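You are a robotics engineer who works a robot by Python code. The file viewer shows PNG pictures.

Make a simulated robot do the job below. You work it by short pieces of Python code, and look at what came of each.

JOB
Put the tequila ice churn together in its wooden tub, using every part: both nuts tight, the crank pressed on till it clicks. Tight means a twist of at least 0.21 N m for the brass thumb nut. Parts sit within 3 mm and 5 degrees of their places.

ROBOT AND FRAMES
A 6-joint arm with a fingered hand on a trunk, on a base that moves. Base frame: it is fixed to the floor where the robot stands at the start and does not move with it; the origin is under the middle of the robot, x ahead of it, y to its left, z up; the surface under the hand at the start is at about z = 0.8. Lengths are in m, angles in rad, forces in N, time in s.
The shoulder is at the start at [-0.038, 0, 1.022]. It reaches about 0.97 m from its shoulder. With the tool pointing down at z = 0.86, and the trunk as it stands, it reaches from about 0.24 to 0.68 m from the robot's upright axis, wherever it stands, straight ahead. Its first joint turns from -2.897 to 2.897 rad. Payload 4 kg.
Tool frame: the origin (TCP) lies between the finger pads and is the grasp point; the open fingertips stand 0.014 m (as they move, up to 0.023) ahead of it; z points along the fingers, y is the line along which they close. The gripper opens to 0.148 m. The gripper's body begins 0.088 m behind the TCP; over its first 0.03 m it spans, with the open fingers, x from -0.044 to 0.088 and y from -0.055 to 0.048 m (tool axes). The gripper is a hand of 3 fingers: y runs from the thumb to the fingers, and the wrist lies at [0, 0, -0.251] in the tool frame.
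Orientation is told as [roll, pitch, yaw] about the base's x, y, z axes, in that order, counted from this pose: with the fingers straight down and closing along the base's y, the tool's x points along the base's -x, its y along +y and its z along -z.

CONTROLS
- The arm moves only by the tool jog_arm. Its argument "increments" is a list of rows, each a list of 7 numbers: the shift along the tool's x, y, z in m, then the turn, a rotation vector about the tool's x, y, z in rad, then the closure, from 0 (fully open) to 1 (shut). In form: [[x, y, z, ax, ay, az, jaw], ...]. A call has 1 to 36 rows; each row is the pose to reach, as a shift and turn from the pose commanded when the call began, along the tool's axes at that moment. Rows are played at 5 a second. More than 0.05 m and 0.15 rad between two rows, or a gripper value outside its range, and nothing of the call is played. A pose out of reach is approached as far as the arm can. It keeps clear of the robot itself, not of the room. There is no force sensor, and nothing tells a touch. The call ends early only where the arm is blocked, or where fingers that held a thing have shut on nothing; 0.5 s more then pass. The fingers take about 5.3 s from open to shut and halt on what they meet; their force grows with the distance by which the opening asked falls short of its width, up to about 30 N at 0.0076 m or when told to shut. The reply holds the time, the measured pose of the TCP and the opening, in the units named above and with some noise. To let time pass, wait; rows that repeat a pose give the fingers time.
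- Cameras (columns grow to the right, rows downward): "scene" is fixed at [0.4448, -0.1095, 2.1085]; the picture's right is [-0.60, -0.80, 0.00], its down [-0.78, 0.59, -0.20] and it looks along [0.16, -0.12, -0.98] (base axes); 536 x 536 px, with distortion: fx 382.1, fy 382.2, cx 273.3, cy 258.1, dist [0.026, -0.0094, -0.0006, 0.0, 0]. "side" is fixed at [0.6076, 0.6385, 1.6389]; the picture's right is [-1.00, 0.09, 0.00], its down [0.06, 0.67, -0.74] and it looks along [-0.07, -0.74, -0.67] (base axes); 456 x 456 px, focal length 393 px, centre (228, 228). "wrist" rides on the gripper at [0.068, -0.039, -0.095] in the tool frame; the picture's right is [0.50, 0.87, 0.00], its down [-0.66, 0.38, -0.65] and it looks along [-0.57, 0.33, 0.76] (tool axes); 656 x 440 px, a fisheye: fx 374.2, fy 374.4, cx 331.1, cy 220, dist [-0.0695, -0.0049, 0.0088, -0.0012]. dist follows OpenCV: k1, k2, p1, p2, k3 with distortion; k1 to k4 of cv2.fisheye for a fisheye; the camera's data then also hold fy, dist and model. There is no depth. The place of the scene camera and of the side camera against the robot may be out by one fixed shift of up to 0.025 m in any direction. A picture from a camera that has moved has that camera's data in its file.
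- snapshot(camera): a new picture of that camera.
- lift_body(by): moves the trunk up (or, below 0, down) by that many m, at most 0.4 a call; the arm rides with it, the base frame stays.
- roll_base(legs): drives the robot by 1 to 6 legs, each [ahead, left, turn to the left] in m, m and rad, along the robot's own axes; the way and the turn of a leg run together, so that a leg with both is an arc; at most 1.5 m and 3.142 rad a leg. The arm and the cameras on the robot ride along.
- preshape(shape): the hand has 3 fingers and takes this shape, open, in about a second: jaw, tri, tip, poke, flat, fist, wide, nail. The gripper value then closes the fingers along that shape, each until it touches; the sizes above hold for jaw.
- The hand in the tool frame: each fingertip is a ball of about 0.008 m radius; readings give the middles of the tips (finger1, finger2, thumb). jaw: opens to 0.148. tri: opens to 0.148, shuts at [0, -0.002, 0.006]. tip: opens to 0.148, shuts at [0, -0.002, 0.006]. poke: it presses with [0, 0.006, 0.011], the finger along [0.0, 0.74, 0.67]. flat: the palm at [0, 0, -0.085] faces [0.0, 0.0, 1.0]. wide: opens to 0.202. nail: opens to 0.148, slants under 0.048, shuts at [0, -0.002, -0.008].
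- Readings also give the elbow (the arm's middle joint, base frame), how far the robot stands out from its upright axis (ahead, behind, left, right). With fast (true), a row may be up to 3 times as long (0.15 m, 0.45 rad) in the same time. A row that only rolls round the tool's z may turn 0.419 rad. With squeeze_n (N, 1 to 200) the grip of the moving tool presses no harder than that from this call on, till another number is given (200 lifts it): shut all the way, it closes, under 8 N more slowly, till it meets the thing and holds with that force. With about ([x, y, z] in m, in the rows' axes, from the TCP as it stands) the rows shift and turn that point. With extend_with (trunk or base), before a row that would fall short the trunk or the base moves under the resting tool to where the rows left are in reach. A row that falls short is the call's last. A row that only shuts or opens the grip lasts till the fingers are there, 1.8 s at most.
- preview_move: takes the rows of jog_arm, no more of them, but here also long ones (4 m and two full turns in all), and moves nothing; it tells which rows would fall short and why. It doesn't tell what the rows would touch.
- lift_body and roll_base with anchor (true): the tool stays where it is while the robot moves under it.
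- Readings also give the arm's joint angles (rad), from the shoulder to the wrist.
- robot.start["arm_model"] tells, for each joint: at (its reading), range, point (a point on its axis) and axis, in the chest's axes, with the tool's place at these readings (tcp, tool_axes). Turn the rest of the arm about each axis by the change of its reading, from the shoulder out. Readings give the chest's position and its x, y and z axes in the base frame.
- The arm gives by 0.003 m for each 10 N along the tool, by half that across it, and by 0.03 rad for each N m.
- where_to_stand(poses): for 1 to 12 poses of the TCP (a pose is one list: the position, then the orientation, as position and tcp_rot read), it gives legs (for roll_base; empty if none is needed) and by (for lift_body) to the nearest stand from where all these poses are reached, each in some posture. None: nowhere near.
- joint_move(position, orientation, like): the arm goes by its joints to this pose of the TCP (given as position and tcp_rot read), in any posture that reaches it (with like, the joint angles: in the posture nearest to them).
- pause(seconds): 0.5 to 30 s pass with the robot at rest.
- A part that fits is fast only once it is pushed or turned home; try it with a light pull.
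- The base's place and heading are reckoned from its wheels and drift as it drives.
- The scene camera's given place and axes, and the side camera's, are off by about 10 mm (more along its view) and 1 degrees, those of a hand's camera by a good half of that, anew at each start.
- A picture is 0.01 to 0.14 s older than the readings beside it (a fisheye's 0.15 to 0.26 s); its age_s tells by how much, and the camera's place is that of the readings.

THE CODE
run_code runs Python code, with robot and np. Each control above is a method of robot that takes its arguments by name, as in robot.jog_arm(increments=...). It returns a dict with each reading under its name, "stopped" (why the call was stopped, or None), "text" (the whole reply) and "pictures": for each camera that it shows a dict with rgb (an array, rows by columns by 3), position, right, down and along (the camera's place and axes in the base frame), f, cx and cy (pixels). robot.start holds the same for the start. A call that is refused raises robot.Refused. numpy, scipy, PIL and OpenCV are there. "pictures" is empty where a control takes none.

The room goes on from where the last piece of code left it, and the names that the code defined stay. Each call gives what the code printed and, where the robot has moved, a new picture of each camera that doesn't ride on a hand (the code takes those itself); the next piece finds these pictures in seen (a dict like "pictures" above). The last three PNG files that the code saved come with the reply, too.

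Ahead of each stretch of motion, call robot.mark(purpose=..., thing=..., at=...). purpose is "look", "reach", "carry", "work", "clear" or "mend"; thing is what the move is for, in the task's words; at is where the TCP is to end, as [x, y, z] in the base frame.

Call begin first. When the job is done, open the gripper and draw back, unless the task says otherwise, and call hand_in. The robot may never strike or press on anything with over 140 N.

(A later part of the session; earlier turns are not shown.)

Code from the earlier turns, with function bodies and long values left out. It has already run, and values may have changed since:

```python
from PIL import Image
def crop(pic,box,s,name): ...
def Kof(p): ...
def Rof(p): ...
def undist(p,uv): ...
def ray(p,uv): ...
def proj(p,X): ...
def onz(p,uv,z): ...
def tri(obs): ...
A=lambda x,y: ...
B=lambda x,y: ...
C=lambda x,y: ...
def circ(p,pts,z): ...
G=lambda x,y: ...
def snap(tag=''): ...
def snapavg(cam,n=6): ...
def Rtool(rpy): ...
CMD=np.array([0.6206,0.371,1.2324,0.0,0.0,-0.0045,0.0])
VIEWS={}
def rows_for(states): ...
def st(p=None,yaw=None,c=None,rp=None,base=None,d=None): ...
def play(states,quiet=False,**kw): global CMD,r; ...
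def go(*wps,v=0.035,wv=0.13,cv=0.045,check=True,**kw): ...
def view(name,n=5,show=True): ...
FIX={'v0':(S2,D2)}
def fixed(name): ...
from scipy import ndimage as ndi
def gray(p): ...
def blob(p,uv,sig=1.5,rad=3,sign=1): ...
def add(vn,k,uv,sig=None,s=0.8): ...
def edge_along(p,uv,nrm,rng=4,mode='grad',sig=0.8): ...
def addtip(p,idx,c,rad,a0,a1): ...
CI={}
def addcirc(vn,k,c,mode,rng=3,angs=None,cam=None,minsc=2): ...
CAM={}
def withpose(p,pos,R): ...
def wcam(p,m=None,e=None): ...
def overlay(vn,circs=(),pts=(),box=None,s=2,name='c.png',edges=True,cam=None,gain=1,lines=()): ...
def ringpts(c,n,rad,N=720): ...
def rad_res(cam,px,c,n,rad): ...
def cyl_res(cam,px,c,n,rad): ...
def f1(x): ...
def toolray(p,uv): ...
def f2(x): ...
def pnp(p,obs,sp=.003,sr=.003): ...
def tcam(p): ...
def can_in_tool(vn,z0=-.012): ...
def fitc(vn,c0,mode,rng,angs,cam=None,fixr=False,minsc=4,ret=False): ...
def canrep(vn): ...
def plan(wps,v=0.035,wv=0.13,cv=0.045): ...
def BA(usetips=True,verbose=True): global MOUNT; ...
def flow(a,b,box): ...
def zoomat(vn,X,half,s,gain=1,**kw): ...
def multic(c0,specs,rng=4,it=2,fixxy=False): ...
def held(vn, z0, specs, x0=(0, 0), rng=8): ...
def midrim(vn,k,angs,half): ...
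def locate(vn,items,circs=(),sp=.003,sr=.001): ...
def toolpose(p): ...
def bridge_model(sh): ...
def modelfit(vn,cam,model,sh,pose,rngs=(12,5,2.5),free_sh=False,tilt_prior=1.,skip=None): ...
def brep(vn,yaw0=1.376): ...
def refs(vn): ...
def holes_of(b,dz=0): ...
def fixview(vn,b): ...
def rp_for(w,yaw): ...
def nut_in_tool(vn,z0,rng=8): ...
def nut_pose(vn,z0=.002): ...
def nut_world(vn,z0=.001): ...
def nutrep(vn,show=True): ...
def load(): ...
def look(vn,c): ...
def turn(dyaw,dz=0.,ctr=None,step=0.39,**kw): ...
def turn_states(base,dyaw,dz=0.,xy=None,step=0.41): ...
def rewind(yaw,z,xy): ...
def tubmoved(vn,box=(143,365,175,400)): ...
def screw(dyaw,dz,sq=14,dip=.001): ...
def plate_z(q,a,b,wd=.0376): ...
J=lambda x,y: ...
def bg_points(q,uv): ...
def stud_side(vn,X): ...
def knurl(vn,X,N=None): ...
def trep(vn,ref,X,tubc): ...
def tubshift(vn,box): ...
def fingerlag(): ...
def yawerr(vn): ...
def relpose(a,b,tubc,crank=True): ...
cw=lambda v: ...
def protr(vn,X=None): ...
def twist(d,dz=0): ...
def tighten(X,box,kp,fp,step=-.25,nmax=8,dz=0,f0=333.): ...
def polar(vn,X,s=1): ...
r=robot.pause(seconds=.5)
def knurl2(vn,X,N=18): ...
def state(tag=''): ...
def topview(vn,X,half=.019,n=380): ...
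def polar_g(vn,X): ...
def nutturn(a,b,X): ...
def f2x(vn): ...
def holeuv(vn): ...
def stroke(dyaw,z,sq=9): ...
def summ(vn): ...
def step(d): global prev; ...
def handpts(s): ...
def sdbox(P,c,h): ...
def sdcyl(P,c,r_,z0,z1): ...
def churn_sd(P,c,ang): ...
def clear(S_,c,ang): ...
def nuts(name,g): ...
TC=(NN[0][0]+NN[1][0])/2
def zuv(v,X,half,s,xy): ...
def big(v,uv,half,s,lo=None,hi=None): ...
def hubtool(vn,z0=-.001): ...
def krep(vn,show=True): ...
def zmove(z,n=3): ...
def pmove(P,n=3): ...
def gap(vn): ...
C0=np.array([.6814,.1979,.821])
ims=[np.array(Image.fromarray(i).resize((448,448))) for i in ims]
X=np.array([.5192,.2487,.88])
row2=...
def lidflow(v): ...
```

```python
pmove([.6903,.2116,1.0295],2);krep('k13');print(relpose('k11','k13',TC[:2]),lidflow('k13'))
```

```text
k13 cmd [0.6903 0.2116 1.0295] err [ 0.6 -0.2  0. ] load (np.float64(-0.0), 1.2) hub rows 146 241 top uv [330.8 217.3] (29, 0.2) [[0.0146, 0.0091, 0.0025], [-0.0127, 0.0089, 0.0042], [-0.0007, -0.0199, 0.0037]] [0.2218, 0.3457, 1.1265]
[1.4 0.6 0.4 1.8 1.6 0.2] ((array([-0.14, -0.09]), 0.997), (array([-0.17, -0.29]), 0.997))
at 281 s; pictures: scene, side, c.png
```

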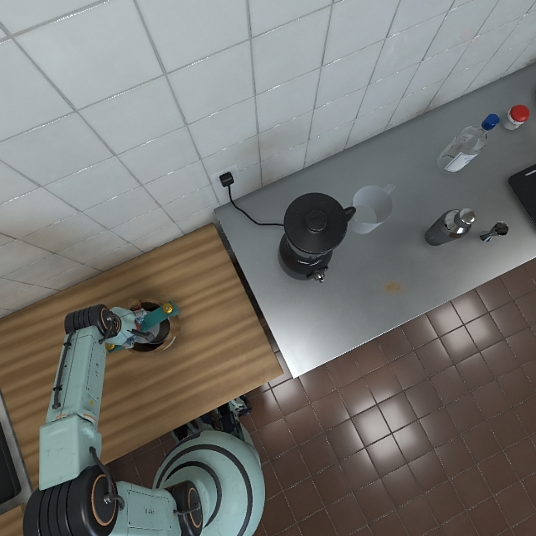

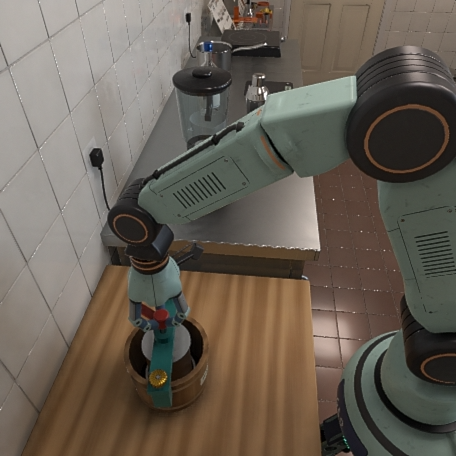

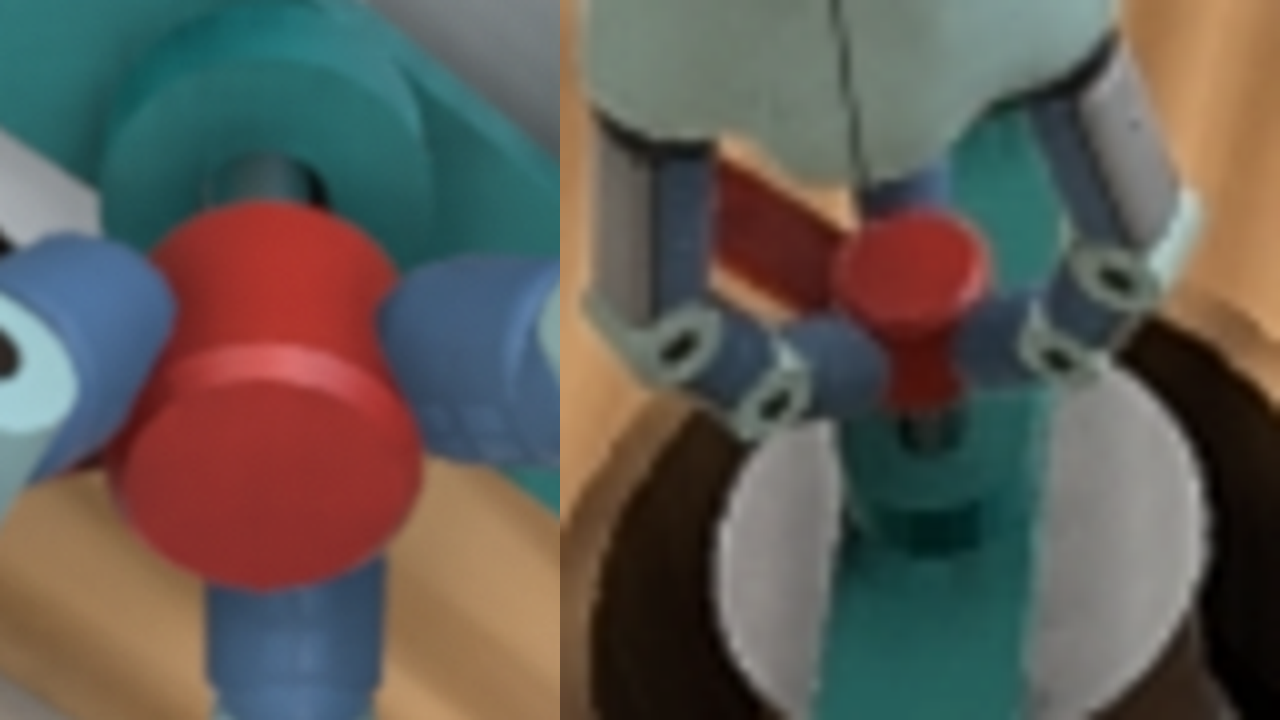

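```python
q=wcam(VIEWS['v11']);X=np.array([.5192,.2487,.88]);ua=zuv('v11',X,90,4,(118,437))[1];ub=zuv('v11',X,90,4,(607,375))[1]
for z in(.89,.895,.9,.905): print(z,(onz(q,ua,z)+onz(q,ub,z))/2,np.linalg.norm(onz(q,ua,z)-onz(q,ub,z))/2)
pmove([.6900,.2115,1.0345],2);krep('k14');print(relpose('k11','k14',TC[:2]),lidflow('k14'))
```

```text
0.89 [0.5198 0.2452 0.89  ] 0.040911865163579794
0.895 [0.5191 0.247  0.895 ] 0.04003234488649509
0.9 [0.5185 0.2488 0.9   ] 0.03915282460941034
0.905 [0.5178 0.2505 0.905 ] 0.03827330433232561
k14 cmd [0.69   0.2115 1.0345] err [ 1.  -0.   0.2] load (np.float64(0.3), 1.2) hub rows 146 241 top uv [330.7 217.3] (28, 0.17) [[0.0146, 0.0091, 0.0025], [-0.0127, 0.0089, 0.0042], [-0.0007, -0.0199, 0.0037]] [0.2218, 0.3456, 1.1265]
[1.2 1.3 0.3 2.  2.5 0.4] ((array([-0.15, -0.07]), 0.997), (array([-0.19, -0.26]), 0.997))
at 282 s; pictures: scene, side, c.png
```

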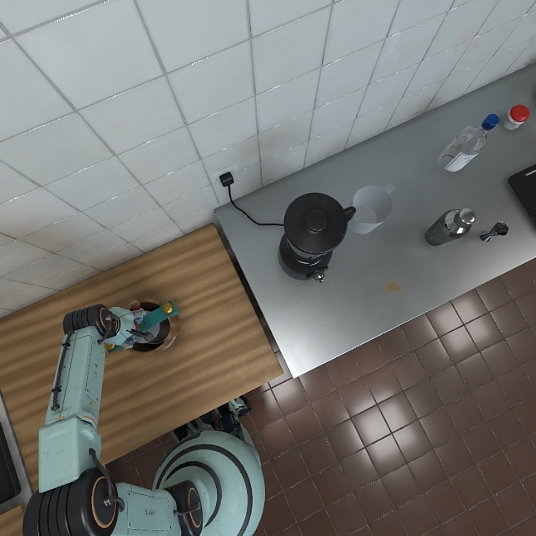

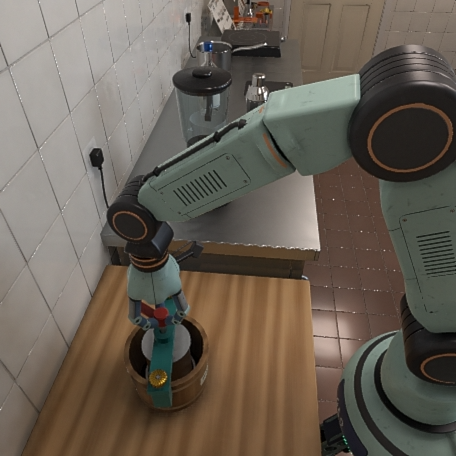

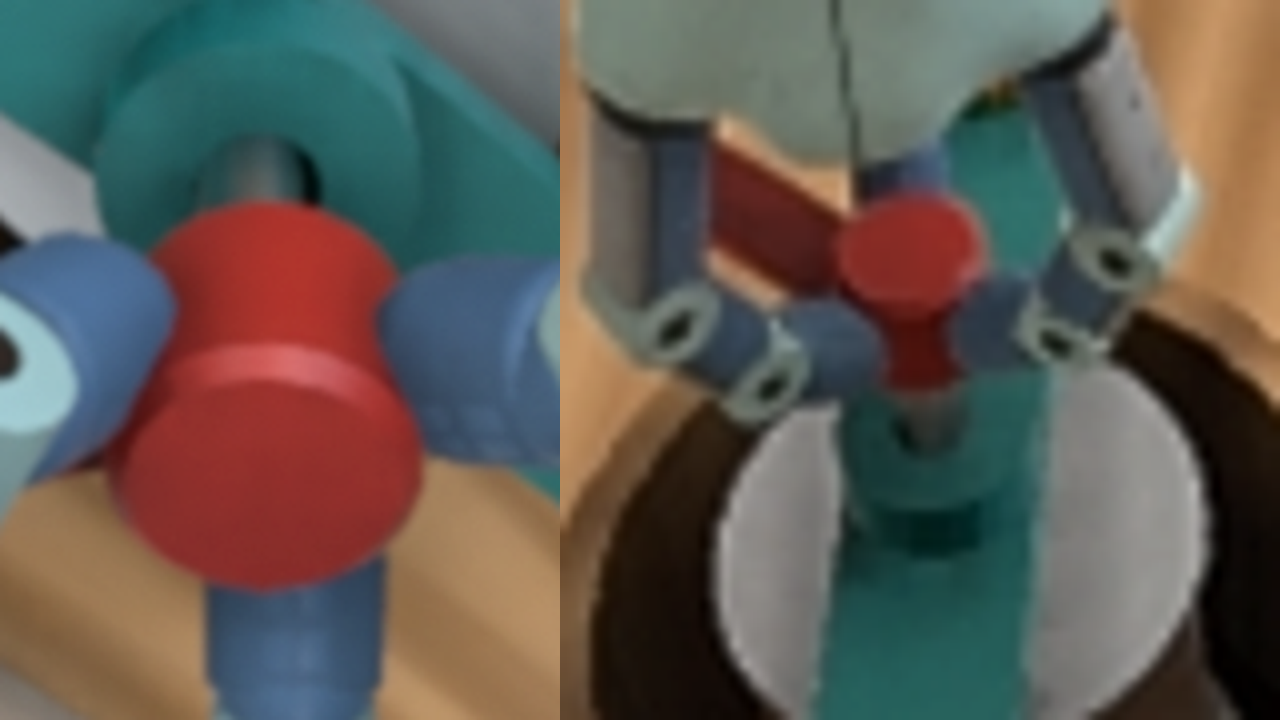

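```python
def topfit(v,z):
    VIEWS['Dx']=FIX[v][1];a=VIEWS['Dx']['rgb'].astype(float);u=proj(CAM['D'],[.6905,.2095,z])
    g=ndi.gaussian_filter(a[:,:,0]-a[:,:,1],.3);best=None
    t=np.linspace(0,2*np.pi,48,endpoint=False);cs_=np.c_[np.cos(t),np.sin(t),0*t]
    i0=proj(CAM['D'],np.array([.6905,.2095,z])+.0115*cs_)-u;o0=proj(CAM['D'],np.array([.6905,.2095,z])+.016*cs_)-u
    R_=a[:,:,0]
    for dx in np.arange(-2.5,2.5,.1):
        for dy in np.arange(-2.5,2.5,.1):
            f=lambda P:ndi.map_coordinates(R_,[P[:,1]+u[1]+dy,P[:,0]+u[0]+dx],order=1)
            sc=np.clip(f(i0)-f(o0),-10,45).mean()
            if best is None or sc>best[0]: best=(sc,u+[dx,dy])
    return best[1]
VIEWS['Dx']=FIX['p2'][1]
bd=fitc('Dx',[.691,.2085,.9855,.019],'grad',1.5,None,cam=CAM['D'],fixr=True,minsc=1);print('boss side',bd)
ims=[zoomat('Dx',[.691,.2085,.995],20,10,1.5,circs=[bd[0],np.r_[bd[0][:3],.0068]])]
for v,z in(('k5',1.0235),('k6',1.0125),('k7',1.010),('k8',1.009),('k9',1.009),('k10',1.012),('k11',1.015)):
    u=topfit(v,z);X=onz(CAM['D'],u,z);print(v,u.round(2),X)
    ims.append(zoomat('Dx',[.691,.2085,.995],20,10,1.5,circs=[np.r_[X,.014],bd[0]]))
Image.fromarray(np.vstack([np.hstack(ims[:4]),np.hstack(ims[4:])])).save('c.png')
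```

```text
boss side (array([0.6904, 0.2096, 0.9855, 0.019 ]), 23, 0.29)
k5 [161.66 317.08] [0.6891 0.2074 1.0235]
k6 [162.41 320.58] [0.6889 0.2074 1.0125]
k7 [162.46 321.46] [0.6891 0.2076 1.01  ]
k8 [162.62 321.57] [0.6889 0.2072 1.009 ]
k9 [162.72 321.77] [0.6887 0.2077 1.009 ]
k10 [162.44 320.03] [0.6889 0.2059 1.012 ]
k11 [162.56 319.19] [0.6884 0.2062 1.015 ]
at 282 s; pictures: c.png
```

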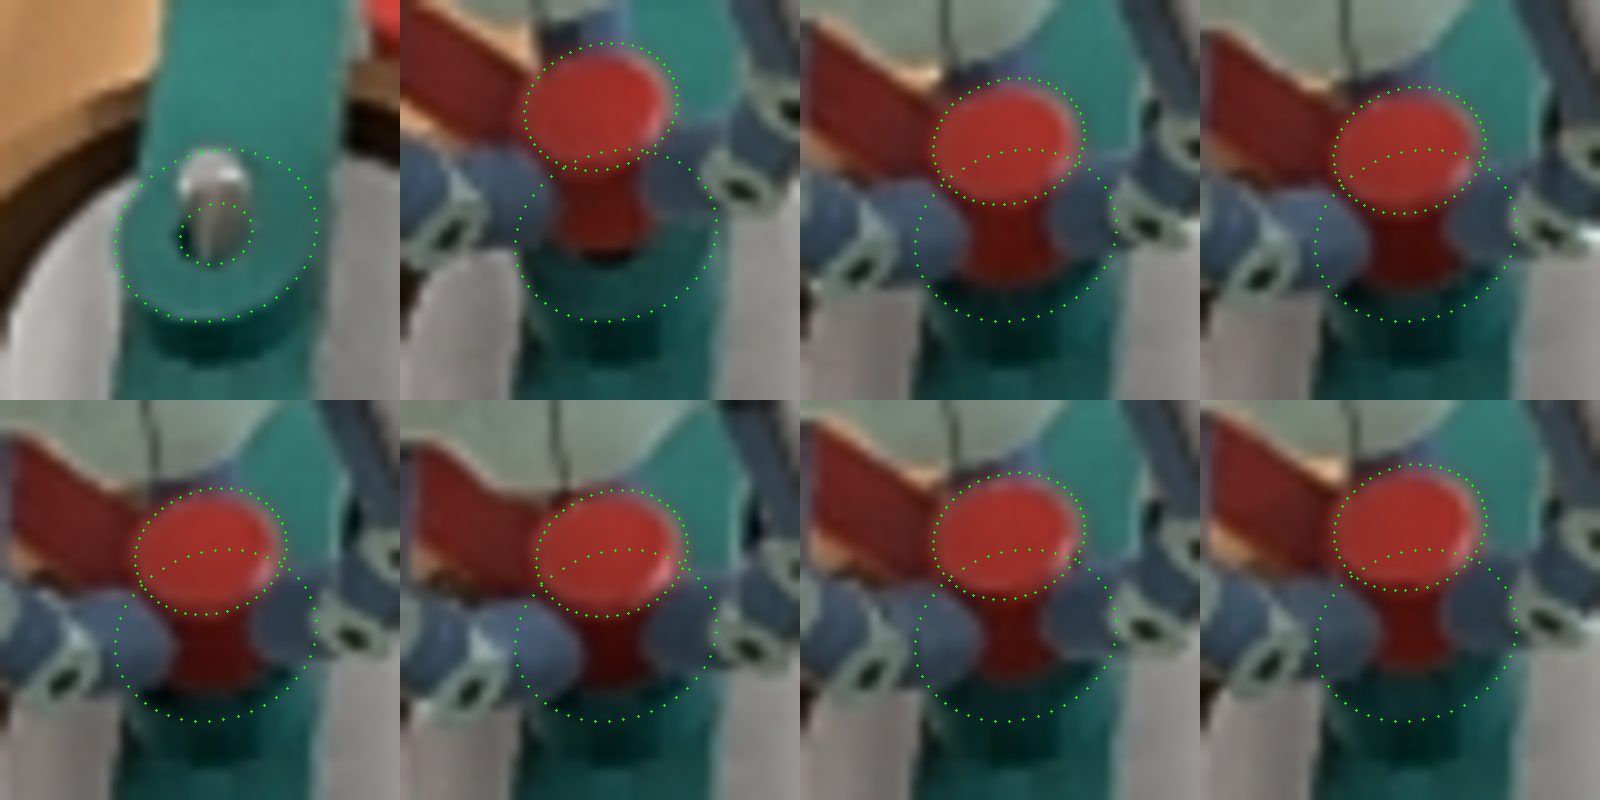

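```python
def conc(fx,c0,wv=(),name='c.png'):
    VIEWS['Sx'],VIEWS['Dx']=FIX[fx];res={};ims=[]
    for v in('Sx','Dx')+tuple(wv):
        cam=CAM[v] if v in CAM else wcam(VIEWS[v]);rg=2 if v in CAM else 5;cs=[]
        for k,z,r_,md in(('rim_in',.922,.0755,'up'),('lid',.944,.0455,'down'),('ring',.8315,.0518,'ridge')):
            try:
                f=fitc(v,[c0[0],c0[1],z,r_],md,rg,np.arange(0,360,5),cam=cam,minsc=4);print(fx,v,k,f);cs.append(f[0])
            except Exception as e: print(v,k,'fail')
        im=zoomat(v,np.r_[c0,.92],*( (35,7) if v=='Sx' else (49,5) if v=='Dx' else (122,2)),gain=1.6,circs=cs);ims.append(im[:488,:488])
    Image.fromarray(np.hstack(ims)).save(name)
conc('n1',[.6413,.1763],(),'c.png');conc('p2',[.691,.2085],('k4',),'d.png')
```

```text
n1 Sx rim_in (array([0.6416, 0.1756, 0.922 , 0.0745]), 57, 0.37)
n1 Sx lid (array([0.6409, 0.1767, 0.944 , 0.048 ]), 54, 0.27)
n1 Sx ring (array([0.6427, 0.1759, 0.8315, 0.0531]), 57, 0.98)
n1 Dx rim_in (array([0.6413, 0.1743, 0.922 , 0.0744]), 59, 0.21)
n1 Dx lid (array([0.6411, 0.178 , 0.944 , 0.0484]), 58, 0.15)
n1 Dx ring (array([0.641 , 0.1757, 0.8315, 0.0524]), 41, 1.09)
p2 Sx rim_in (array([0.6914, 0.2076, 0.922 , 0.0745]), 64, 0.29)
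p2 Sx lid (array([0.6888, 0.2063, 0.944 , 0.0478]), 53, 0.25)
p2 Sx ring (array([0.6915, 0.2072, 0.8315, 0.0526]), 57, 1.39)
p2 Dx rim_in (array([0.6914, 0.2065, 0.922 , 0.0744]), 61, 0.16)
p2 Dx lid (array([0.6888, 0.208 , 0.944 , 0.0484]), 56, 0.14)
p2 Dx ring (array([0.6917, 0.2048, 0.8315, 0.0517]), 40, 0.63)
p2 k4 rim_in (array([0.6927, 0.2103, 0.922 , 0.0749]), 31, 0.12)
p2 k4 lid (array([0.69  , 0.2094, 0.944 , 0.0479]), 47, 0.07)
p2 k4 ring (array([0.6922, 0.2105, 0.8315, 0.052 ]), 15, 0.09)
at 282 s; pictures: c.png, d.png
```

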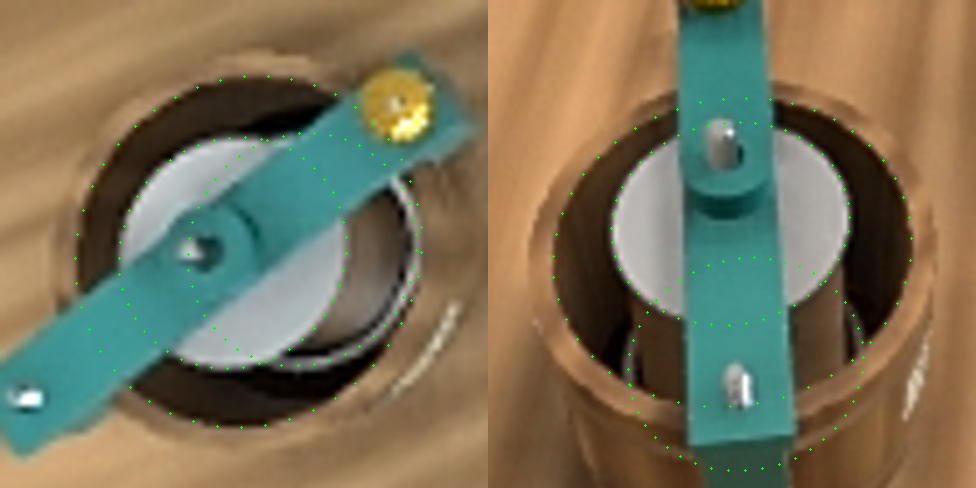

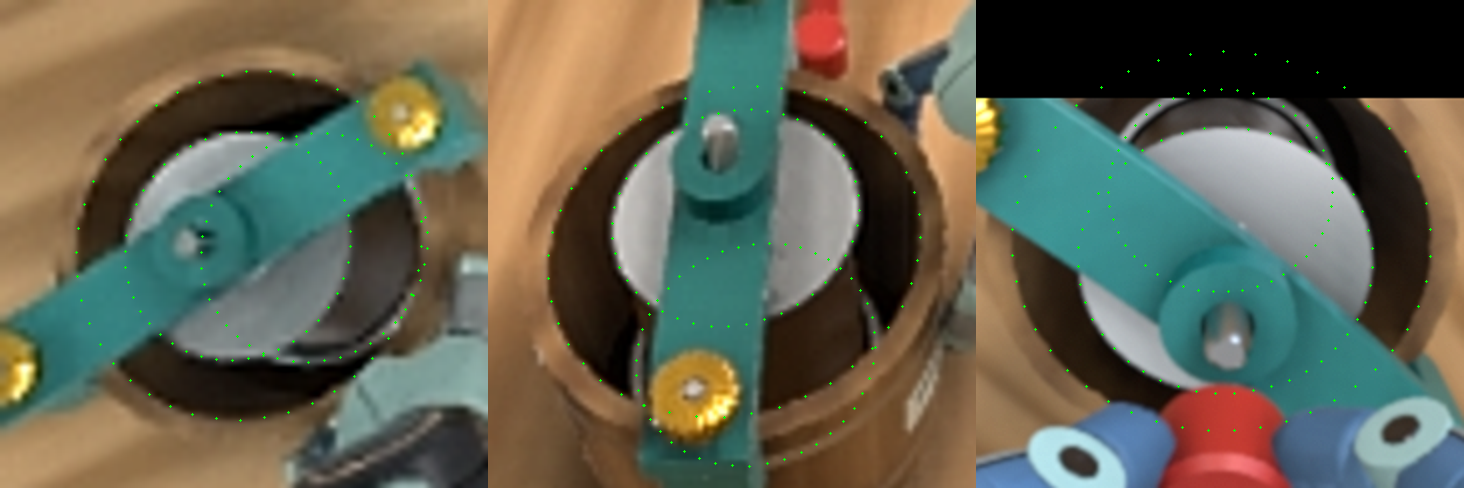

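```python
VIEWS['Sx'],VIEWS['Dx']=FIX['p2']
A=np.arange(0,360,5)
for k,c0,md in(('rim',[.6914,.2076,.923,.0745],'up'),('lid',[.6888,.207,.943,.048],'down')):
    print('p2',k,multic(c0,[('Sx',md,A),('Dx',md,A)],rng=2))
VIEWS['Sx'],VIEWS['Dx']=FIX['n1']
for k,c0,md in(('rim',[.6414,.1756,.923,.0745],'up'),('lid',[.641,.177,.943,.048],'down')):
    print('n1',k,multic(c0,[('Sx',md,A),('Dx',md,A)],rng=2))
def gam(im,g=.6): return (255*(im/255.)**g).astype(np.uint8)
ims=[]
for fx,c0 in(('n1',[.6413,.1755]),('p2',[.6912,.2073])):
    VIEWS['Sx'],VIEWS['Dx']=FIX[fx]
    ims.append(np.hstack([gam(zoomat('Sx',np.r_[c0,.85],25,10,1.6)),gam(zoomat('Dx',np.r_[c0,.87],31,8,1.6)[:496,:496].repeat(1,0)).astype(np.uint8) if False else gam(np.array(Image.fromarray(zoomat('Dx',np.r_[c0,.87],31,8,1.6)).resize((500,500)))),gam(np.array(Image.fromarray(overlay('n3',box=(190,50,350,210),s=3,gain=1.6,name=None,edges=False) if fx=='n1' else overlay('k4',box=(260,0,410,150),s=3,gain=1.6,name=None,edges=False)).resize((500,500))))]))
Image.fromarray(np.vstack(ims)).save('c.png')
Image.fromarray(np.hstack([gam(overlay('v10',box=(255,0,425,120),s=4,gain=1.6,name=None,edges=False)),gam(zoomat('v1',CI['ring'][:3],60,4,1.6)),gam(zoomat('v14',CI['ring'][:3]+[0,0,.04],60,4,1.6))])).save('d.png')
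```

```text
p2 rim (array([0.6912, 0.2074, 0.9234, 0.0743]), 0.1)
p2 lid (array([0.6891, 0.2069, 0.942 , 0.0484]), 0.1)
n1 rim (array([0.6413, 0.1755, 0.9237, 0.0742]), 0.1)
n1 lid (array([0.6412, 0.177 , 0.9426, 0.0484]), 0.1)
at 282 s; pictures: c.png, d.png
```

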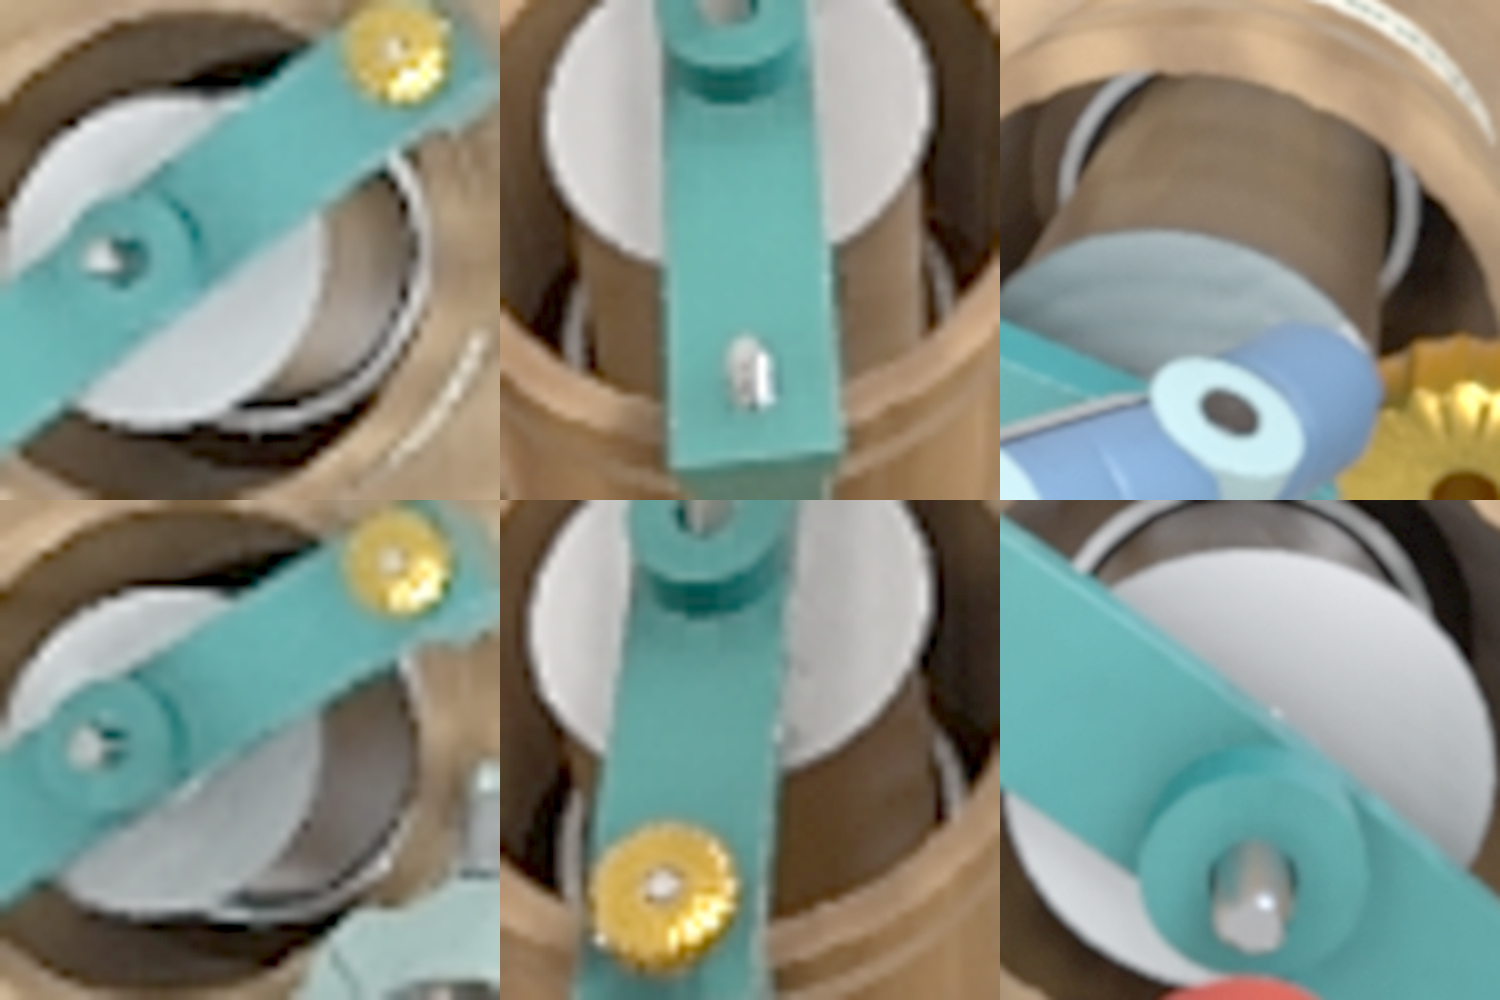

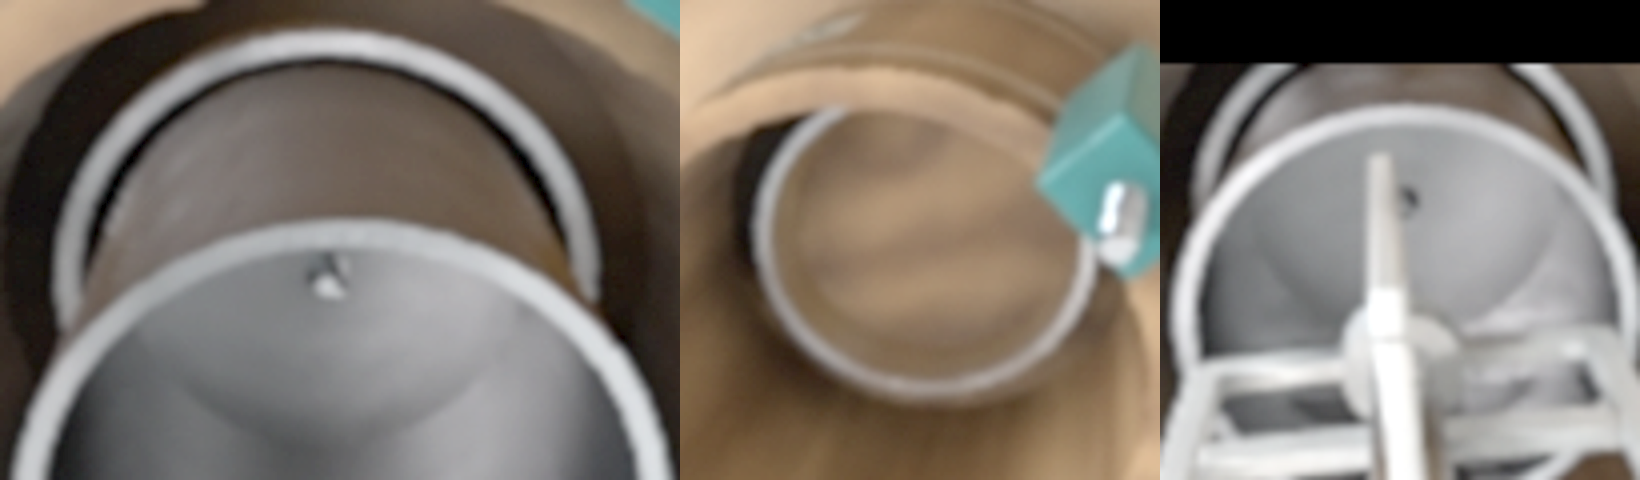

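```python
def radial(v,c,z,angs,r0=.040,r1=.058):
    q=CAM[v] if v in CAM else wcam(VIEWS[v]);g=gray(VIEWS[v]);rs=np.arange(r0,r1,.0001);out=[]
    for a in angs:
        P=[]
        for da in(-3,0,3):
            t=np.radians(a+da);u=proj(q,np.c_[c[0]+rs*np.cos(t),c[1]+rs*np.sin(t),z+0*rs]);P.append(ndi.map_coordinates(g,[u[:,1],u[:,0]],order=3,mode='nearest'))
        P=np.mean(P,0);d=np.gradient(P);k=(rs>.047)&(rs<.052);i=np.where(k)[0][d[k].argmax()];j=i-60+d[i-60:i].argmin();out.append((a,round(rs[j]*1e3,1),round(rs[i]*1e3,1),round((rs[i]-rs[j])*1e3,1)))
    return out
print('k4',radial('k4',[.6922,.2105],.8315,range(166,270,10)))
print('v10',radial('v10',CI['ring'],.8315,range(59,165,10)))
print('v19',radial('v19',CI['ring'],.8315,range(59,165,10)))
def sil(v,c,zs,r_=.045):
    q=CAM[v] if v in CAM else wcam(VIEWS[v]);o=q['position'][:2];d=np.array(c)-o;L=np.linalg.norm(d);d/=L;n=np.array([-d[1],d[0]]);res=[]
    for sg in(1,-1):
        vals=[]
        for z in zs:
            al=np.arcsin(r_/L);e=sg*n*np.cos(al)-d*np.sin(al);rs=np.arange(r_-.005,r_+.005,.0001);u=proj(q,np.c_[c[0]+rs*e[0],c[1]+rs*e[1],z+0*rs])
            P=ndi.map_coordinates(VIEWS[v]['rgb'][:,:,0].astype(float),[u[:,1],u[:,0]],order=3);vals.append(rs[np.gradient(P).argmin()])
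        res.append(np.round(np.array(vals)*1e3,1))
    return n.round(2),res,round((np.median(res[0])-np.median(res[1]))/2,2)
for fx,c0 in(('n1',[.6413,.1755]),('p2',[.6912,.2074]),('k1',[.6912,.2074])):
    VIEWS['Sx'],VIEWS['Dx']=FIX[fx];print(fx,sil('Dx',c0,np.r_[.86:.905:.008]))
print(sil('n3',[.6413,.1765],np.r_[.86:.905:.008]))
```

```text
k4 [(166, np.float64(46.5), np.float64(48.9), np.float64(2.4)), (176, np.float64(46.9), np.float64(49.2), np.float64(2.3)), (186, np.float64(47.2), np.float64(49.3), np.float64(2.1)), (196, np.float64(47.2), np.float64(49.3), np.float64(2.1)), (206, np.float64(47.1), np.float64(48.8), np.float64(1.7)), (216, np.float64(46.4), np.float64(47.8), np.float64(1.4)), (226, np.float64(47.1), np.float64(48.8), np.float64(1.7)), (236, np.float64(47.2), np.float64(49.3), np.float64(2.1)), (246, np.float64(47.0), np.float64(49.5), np.float64(2.5)), (256, np.float64(46.6), np.float64(49.3), np.float64(2.7)), (266, np.float64(46.9), np.float64(49.4), np.float64(2.5))]
v10 [(59, np.float64(45.5), np.float64(49.4), np.float64(3.9)), (69, np.float64(46.1), np.float64(49.4), np.float64(3.3)), (79, np.float64(46.3), np.float64(49.3), np.float64(3.0)), (89, np.float64(46.9), np.float64(49.4), np.float64(2.5)), (99, np.float64(46.9), np.float64(49.5), np.float64(2.6)), (109, np.float64(47.2), np.float64(49.5), np.float64(2.3)), (119, np.float64(47.1), np.float64(49.4), np.float64(2.3)), (129, np.float64(47.1), np.float64(49.4), np.float64(2.3)), (139, np.float64(46.7), np.float64(49.4), np.float64(2.7)), (149, np.float64(46.4), np.float64(49.4), np.float64(3.0)), (159, np.float64(45.9), np.float64(49.4), np.float64(3.5))]
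v19 [(59, np.float64(45.7), np.float64(49.4), np.float64(3.7)), (69, np.float64(46.1), np.float64(49.4), np.float64(3.3)), (79, np.float64(46.5), np.float64(49.5), np.float64(3.0)), (89, np.float64(46.9), np.float64(49.5), np.float64(2.6)), (99, np.float64(47.0), np.float64(49.5), np.float64(2.5)), (109, np.float64(47.0), np.float64(49.6), np.float64(2.6)), (119, np.float64(46.8), np.float64(49.6), np.float64(2.8)), (129, np.float64(47.1), np.float64(49.4), np.float64(2.3)), (139, np.float64(46.4), np.float64(49.4), np.float64(3.0)), (149, np.float64(46.1), np.float64(49.4), np.float64(3.3)), (159, np.float64(45.7), np.float64(49.5), np.float64(3.8))]
n1 (array([1.  , 0.07]), [array([49.9, 49.4, 46.6, 45.7, 45.4, 40.9]), array([44.3, 44.5, 45.2, 44.9, 45.2, 40.8])], np.float64(0.73))
p2 (array([0.98, 0.18]), [array([43.3, 49.6, 46.8, 45.6, 44.2, 40. ]), array([49.9, 49.9, 47. , 46.5, 40. , 45. ])], np.float64(-0.92))
k1 (array([0.98, 0.18]), [array([43.5, 49.5, 47. , 45.6, 44.3, 40. ]), array([49.9, 49.5, 46.7, 46.8, 40. , 45.4])], np.float64(-0.9))
(array([-0.14,  0.99]), [array([45.5, 49.9, 49.3, 46.6, 45.5, 40.6]), array([43. , 49.3, 47.2, 45. , 43.3, 43.7])], np.float64(0.85))
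at 282 s; pictures: none, as the robot has not moved
```

```python
def koff(v,ztop):
    p=VIEWS[v];qt=tcam(p);tp,tR=toolpose(p);d=tp[2]-.9865
    b=fitc(v,[0,-.0015,d,.019],'grad',5,np.arange(-110,51,5),cam=qt,fixr=True,minsc=1.5)
    a=p['rgb'].astype(float);m=(a[:,:,0]>1.9*a[:,:,1])&(a[:,:,0]>1.7*a[:,:,2]);m[:110]=0;m[275:]=0;m[:,:318]=0;m[:,350:]=0;ys=np.where(m.sum(1)>3)[0]
    t=fitc(v,np.r_[onz(qt,(332,ys.max()-24),ztop),.012],'grad',3,None,cam=qt)
    bt=fitc(v,np.r_[t[0][:2],ztop+.024,.014],[-1,1.,0],4,np.arange(-80,21,5),cam=qt,fixr=True)
    print(v,'top',t[0]*1e3,'bottom',bt[0][:2]*1e3,bt[1:],'boss',b[0][:3]*1e3,b[1:],'crank-boss (base)',((tR@(bt[0][:3]-b[0][:3]))*1e3).round(1))
    return b[0],t[0],bt[0]
for v,z in(('k5',-.0025),('k6',-.0025),('k7',-.0027),('k10',-.0043),('k11',-.0043),('k12',-.0043),('k13',-.0043),('k14',-.0043)): cs=koff(v,z)
for v,z in(('k12',1.028),('k13',1.033),('k14',1.038)): print(v,onz(CAM['D'],topfit(v,z),z))
overlay('k14',cs,box=(265,95,405,255),s=5,gain=1.3,edges=False,cam=tcam(VIEWS['k14']));
```

```text
k5 top [-0.4072 -1.1383 -2.5    12.0641] bottom [ 0.7639 -1.4745] (21, 0.09) boss [ 1.1426 -1.5836 34.6307] (30, 0.1) crank-boss (base) [ 0.3  0.1 13.1]
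k6 top [-0.4543 -1.1337 -2.5    12.1088] bottom [ 0.6504 -1.3734] (21, 0.03) boss [ 0.2999 -2.0166 23.4026] (27, 0.07) crank-boss (base) [-0.4  0.6  1.9]
k7 top [-0.3941 -1.0624 -2.7    12.1043] bottom [ 0.5827 -1.4165] (21, 0.04) boss [ 1.6339 -1.5825 19.4786] (26, 0.1) crank-boss (base) [ 1.   0.3 -1.8]
k10 top [-0.7918 -1.1303 -4.3    12.1377] bottom [ 0.3114 -1.6031] (21, 0.03) boss [-0.1832 -0.9797 22.2699] (27, 0.07) crank-boss (base) [-0.4 -0.7  2.6]
k11 top [-0.7606 -1.1123 -4.3    12.1548] bottom [ 0.3336 -1.6297] (21, 0.03) boss [-1.0569 -0.5262 25.9659] (28, 0.08) crank-boss (base) [-1.3 -1.2  6.3]
k12 top [-0.6658 -1.2204 -4.3    12.1331] bottom [ 0.5062 -1.6111] (21, 0.05) boss [ 0.465  -1.0216 38.0694] (31, 0.09) crank-boss (base) [-0.  -0.6 18.4]
k13 top [-0.6819 -1.2453 -4.3    12.1365] bottom [ 0.4782 -1.5653] (21, 0.04) boss [ 0.1477 -1.2718 43.0456] (31, 0.09) crank-boss (base) [-0.3 -0.3 23.3]
k14 top [-0.7078 -1.2901 -4.3    12.1383] bottom [ 0.446  -1.5747] (21, 0.03) boss [-0.5262 -1.96   48.1731] (31, 0.1) crank-boss (base) [-1.   0.2 28.5]
k12 [0.6895 0.2063 1.028 ]
k13 [0.6895 0.2074 1.033 ]
k14 [0.6886 0.2073 1.038 ]
at 282 s; pictures: c.png
```

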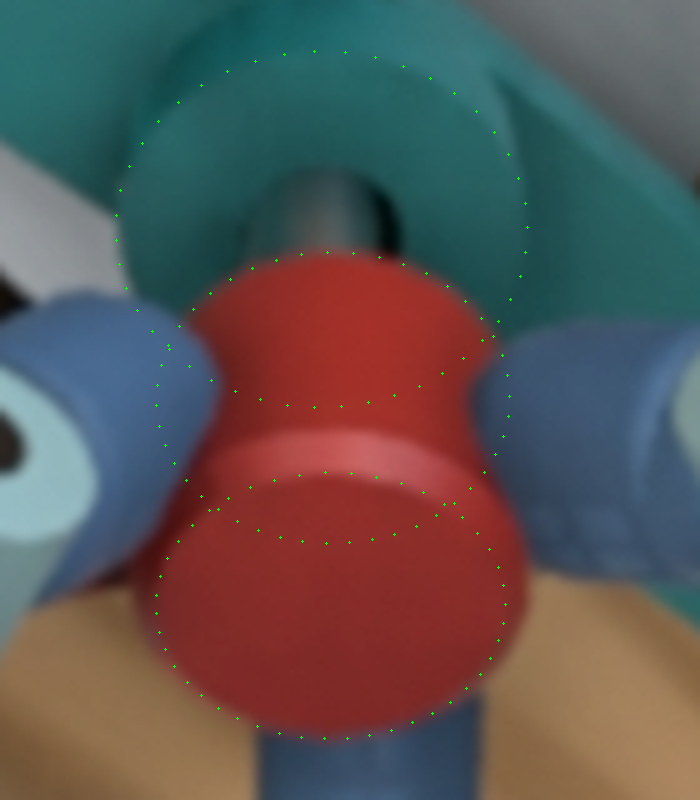

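```python
def ktilt(v,ztop,h=.024):
    p=VIEWS[v];qt=tcam(p);tp,tR=toolpose(p)
    a=p['rgb'].astype(float);m=(a[:,:,0]>1.9*a[:,:,1])&(a[:,:,0]>1.7*a[:,:,2])&(a[:,:,0]>70);m[:90]=0;m[275:]=0;m[:,:318]=0;m[:,350:]=0;ys=np.where(m.sum(1)>3)[0]
    yc=ys.max()-(24 if ztop<.01 else 22);xs=np.where((a[yc,:,0]>1.9*a[yc,:,1])&(a[yc,:,0]>1.7*a[yc,:,2])&(np.abs(np.arange(656)-333)<45))[0]
    t=fitc(v,np.r_[onz(qt,(xs.max()-(37 if ztop<.01 else 28),yc),ztop),.012],'grad',3,None,cam=qt)
    bt=fitc(v,np.r_[t[0][:2],ztop+h,.014],[-1,1.,0],4,np.arange(-75,16,5),cam=qt,fixr=True)
    print(v,(t[0]*1e3).round(2),t[1:],'bottom-top',((bt[0]-t[0])[:2]*1e3).round(2),bt[1:]);return [t[0],bt[0]]
ims=[]
for v,z in(('k1',.0445),('k2',-.0013),('k3',-.0025),('k4',-.0025),('k6',-.0025),('k8',-.003),('k9',-.0045),('k14',-.0043)):
    cs=ktilt(v,z);ims.append(overlay(v,cs,box=(280,95,390,255),s=3,gain=1.3,edges=False,cam=tcam(VIEWS[v]),name=None))
Image.fromarray(np.vstack([np.hstack(ims[:4]),np.hstack(ims[4:])])).save('c.png')
```

```text
k1 [-2.11  0.96 44.5  12.45] (26, 0.32) bottom-top [-0.   -0.72] (19, 0.06)
k2 [ 0.03 -0.37 -1.3  12.05] (29, 0.1) bottom-top [ 0.27 -0.13] (19, 0.08)
k3 [-0.37 -1.08 -2.5  12.13] (33, 0.1) bottom-top [0.9  0.02] (19, 0.04)
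k4 [-0.4  -1.01 -2.5  12.12] (27, 0.09) bottom-top [ 1.05 -0.3 ] (19, 0.04)
k6 [-0.45 -1.13 -2.5  12.11] (27, 0.09) bottom-top [ 1.1  -0.25] (19, 0.04)
k8 [-0.47 -1.07 -3.   12.05] (27, 0.13) bottom-top [ 1.06 -0.37] (19, 0.05)
k9 [-0.87 -1.07 -4.5  12.02] (28, 0.14) bottom-top [ 1.12 -0.32] (19, 0.03)
k14 [-0.71 -1.29 -4.3  12.14] (28, 0.16) bottom-top [ 1.15 -0.3 ] (19, 0.04)
at 282 s; pictures: c.png
```

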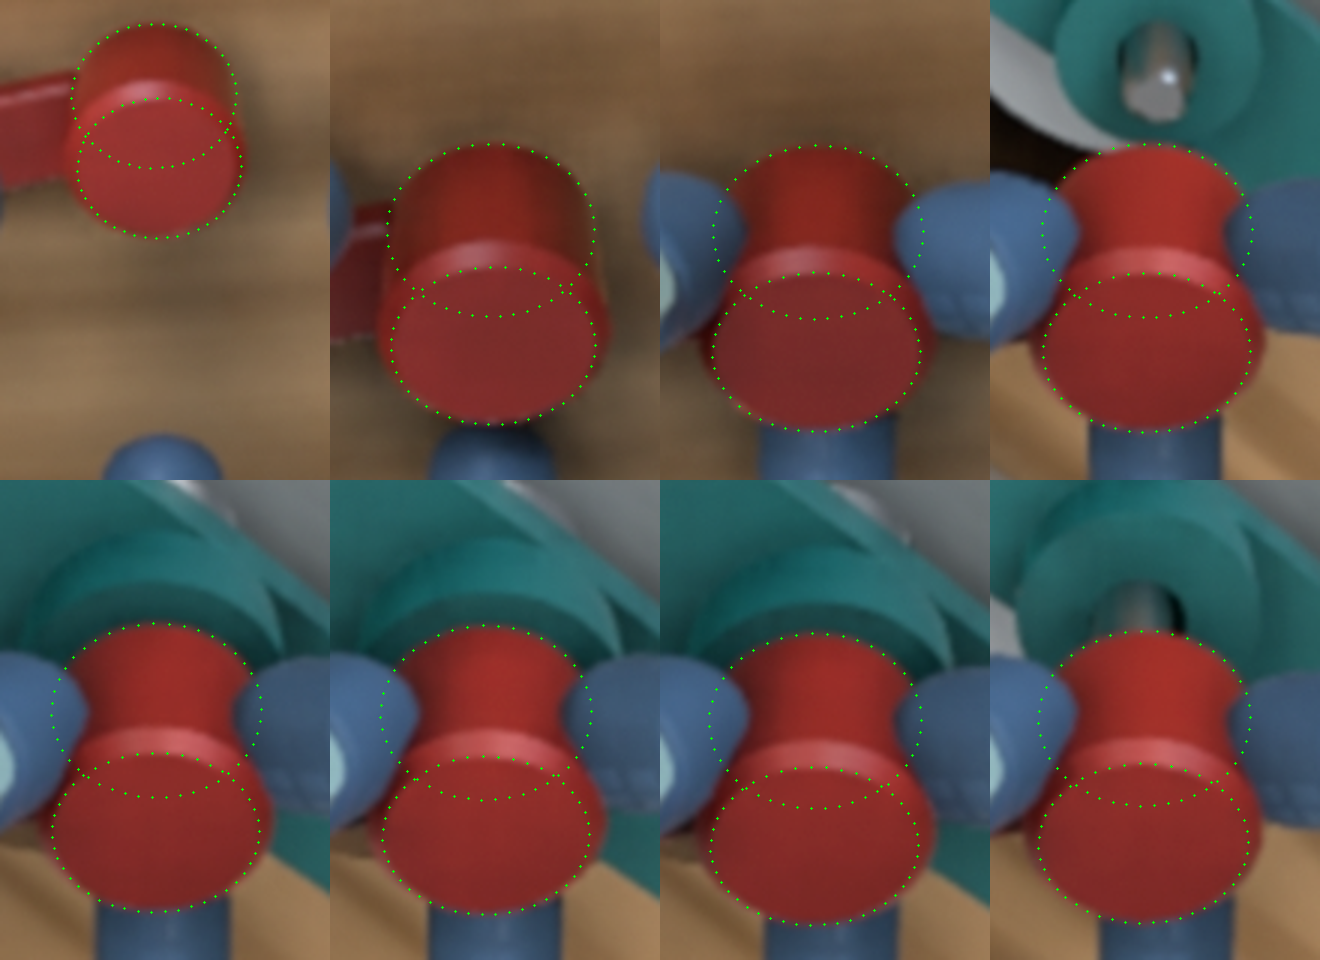

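```python
robot.mark(purpose='work',thing='crank',at=[.6909,.2115,1.003])
RP=(.007,-.036)
go(st([.6905,.2112,1.027],rp=RP),st([.6908,.2115,1.003],rp=RP),v=.007,wv=.025)
krep('k15');print(gap('k15'),topfit('k15',1.010));ktilt('k15',-.0043);koff('k15',-.0043);print(relpose('k6','k15',TC[:2]),lidflow('k15'))
```

```text
t 283.6 cmd [ 0.6908  0.2115  1.003   0.007  -0.036   0.1     1.    ] 
  err mm [-0.6  0.2  1.4] rot [-0.001, -0.035, 0.1] w 0.0282 q [0.312, 0.234, 0.0, 1.939, 0.077, 0.81, -2.037] 
  tips [[0.0146, 0.0091, 0.0025], [-0.0127, 0.0089, 0.0042], [-0.0007, -0.0199, 0.0037]] chest [0.2216, 0.3455, 1.1265] [0.2788, 0.3447, -0.007]
k15 cmd [0.6908 0.2115 1.003 ] err [ 0.3 -0.2  0.7] load (np.float64(1.5), 3.2) hub rows 146 241 top uv [330.5 218.3] (26, 0.15) [[0.0146, 0.0091, 0.0025], [-0.0127, 0.0089, 0.0042], [-0.0007, -0.0199, 0.0037]] [0.2216, 0.3455, 1.1265]
(np.float64(134.0), np.float64(144.9), np.float64(10.9)) [162.6596 321.7608]
k15 [-1.13 -1.13 -4.3  11.91] (26, 0.17) bottom-top [ 1.51 -0.48] (19, 0.03)
k15 top [-1.129  -1.1251 -4.3    11.9087] bottom [ 0.3807 -1.6291] (21, 0.04) boss [ 1.4124 -1.9906 17.233 ] (24, 0.07) crank-boss (base) [ 1.1  0.5 -2.4]
[ 0.5 -0.3  2.1 -7.8  2.9 -1. ] ((array([-0.07, -0.07]), 0.997), (array([-0.13,  0.13]), 0.995))
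at 284 s; pictures: scene, side, c.png
```

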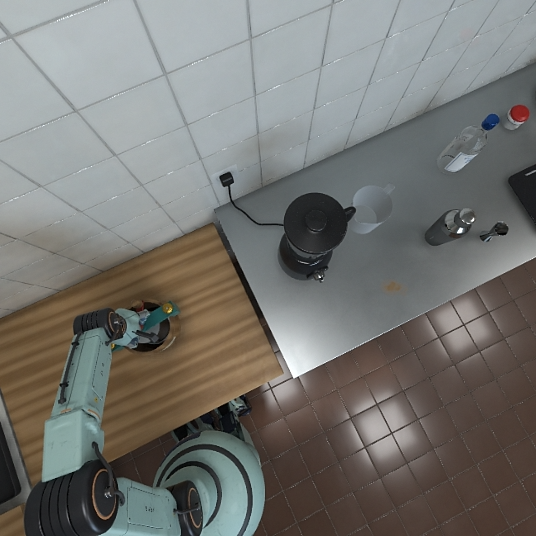

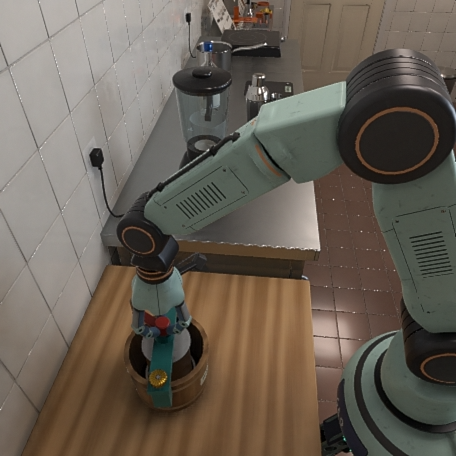

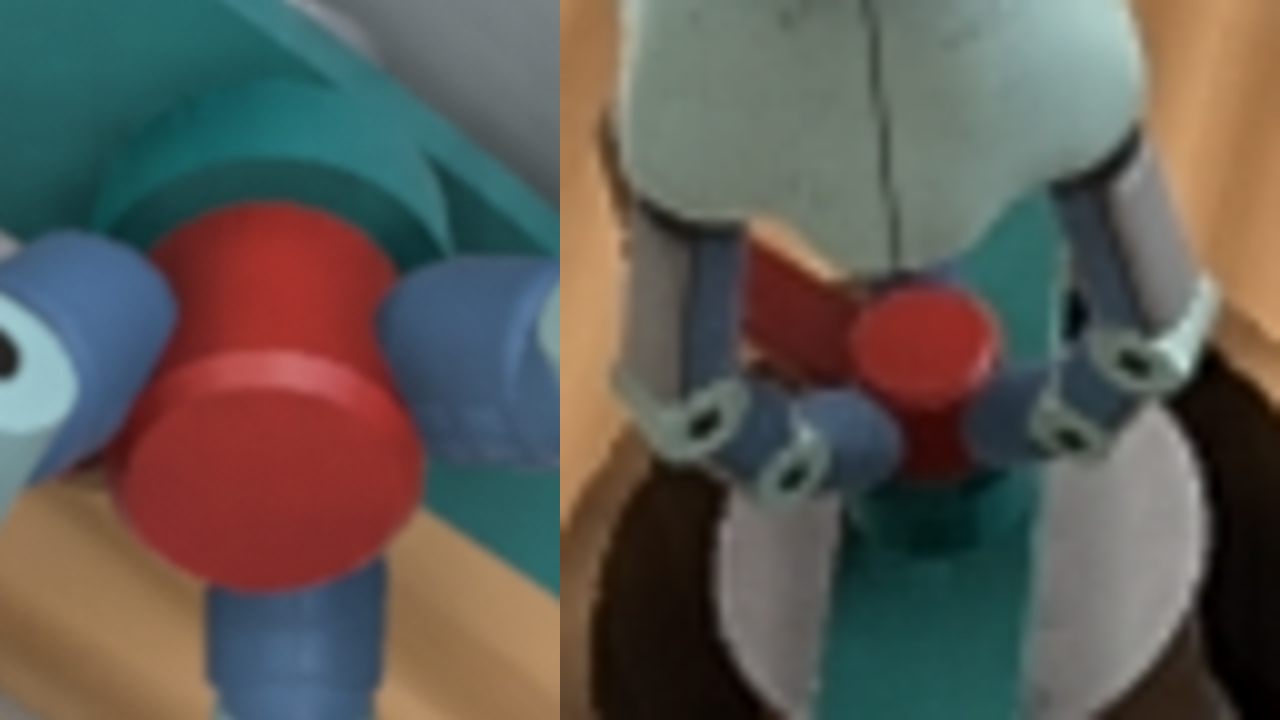

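```python
def smove(s1,n=3,hold=1):
    s0=CMD.copy();play([s0+(s1-s0)*f for f in list(np.arange(1,n+1)/n)+[1]*hold],quiet=True)
smove(st([.6908,.2118,.988],rp=(.003,-.015)),5,2)
krep('k16');print(gap('k16'),topfit('k16',1.010));ktilt('k16',-.005);print(lidflow('k16'),r['tcp_rot'],r['grip_width'])
```

```text
k16 cmd [0.6908 0.2118 0.988 ] err [ 0.7 -0.7  5.9] load (np.float64(13.2), 23.2) hub rows 151 248 top uv [330.6 224.4] (28, 0.22) [[0.0143, 0.0105, 0.003], [-0.0121, 0.0104, 0.0025], [-0.0001, -0.0188, 0.0025]] [0.2196, 0.3466, 1.1274]
(np.float64(138.65), np.float64(149.7), np.float64(11.05)) [162.3596 321.9608]
k16 [-3.06  0.03 -5.   12.23] (28, 0.21) bottom-top [ 2.02 -0.76] (19, 0.02)
((array([-0.05, -0.13]), 0.997), (array([-0.16,  0.11]), 0.995)) [-0.007, -0.027, 0.104] 0.0295
at 285 s; pictures: scene, side, c.png
```

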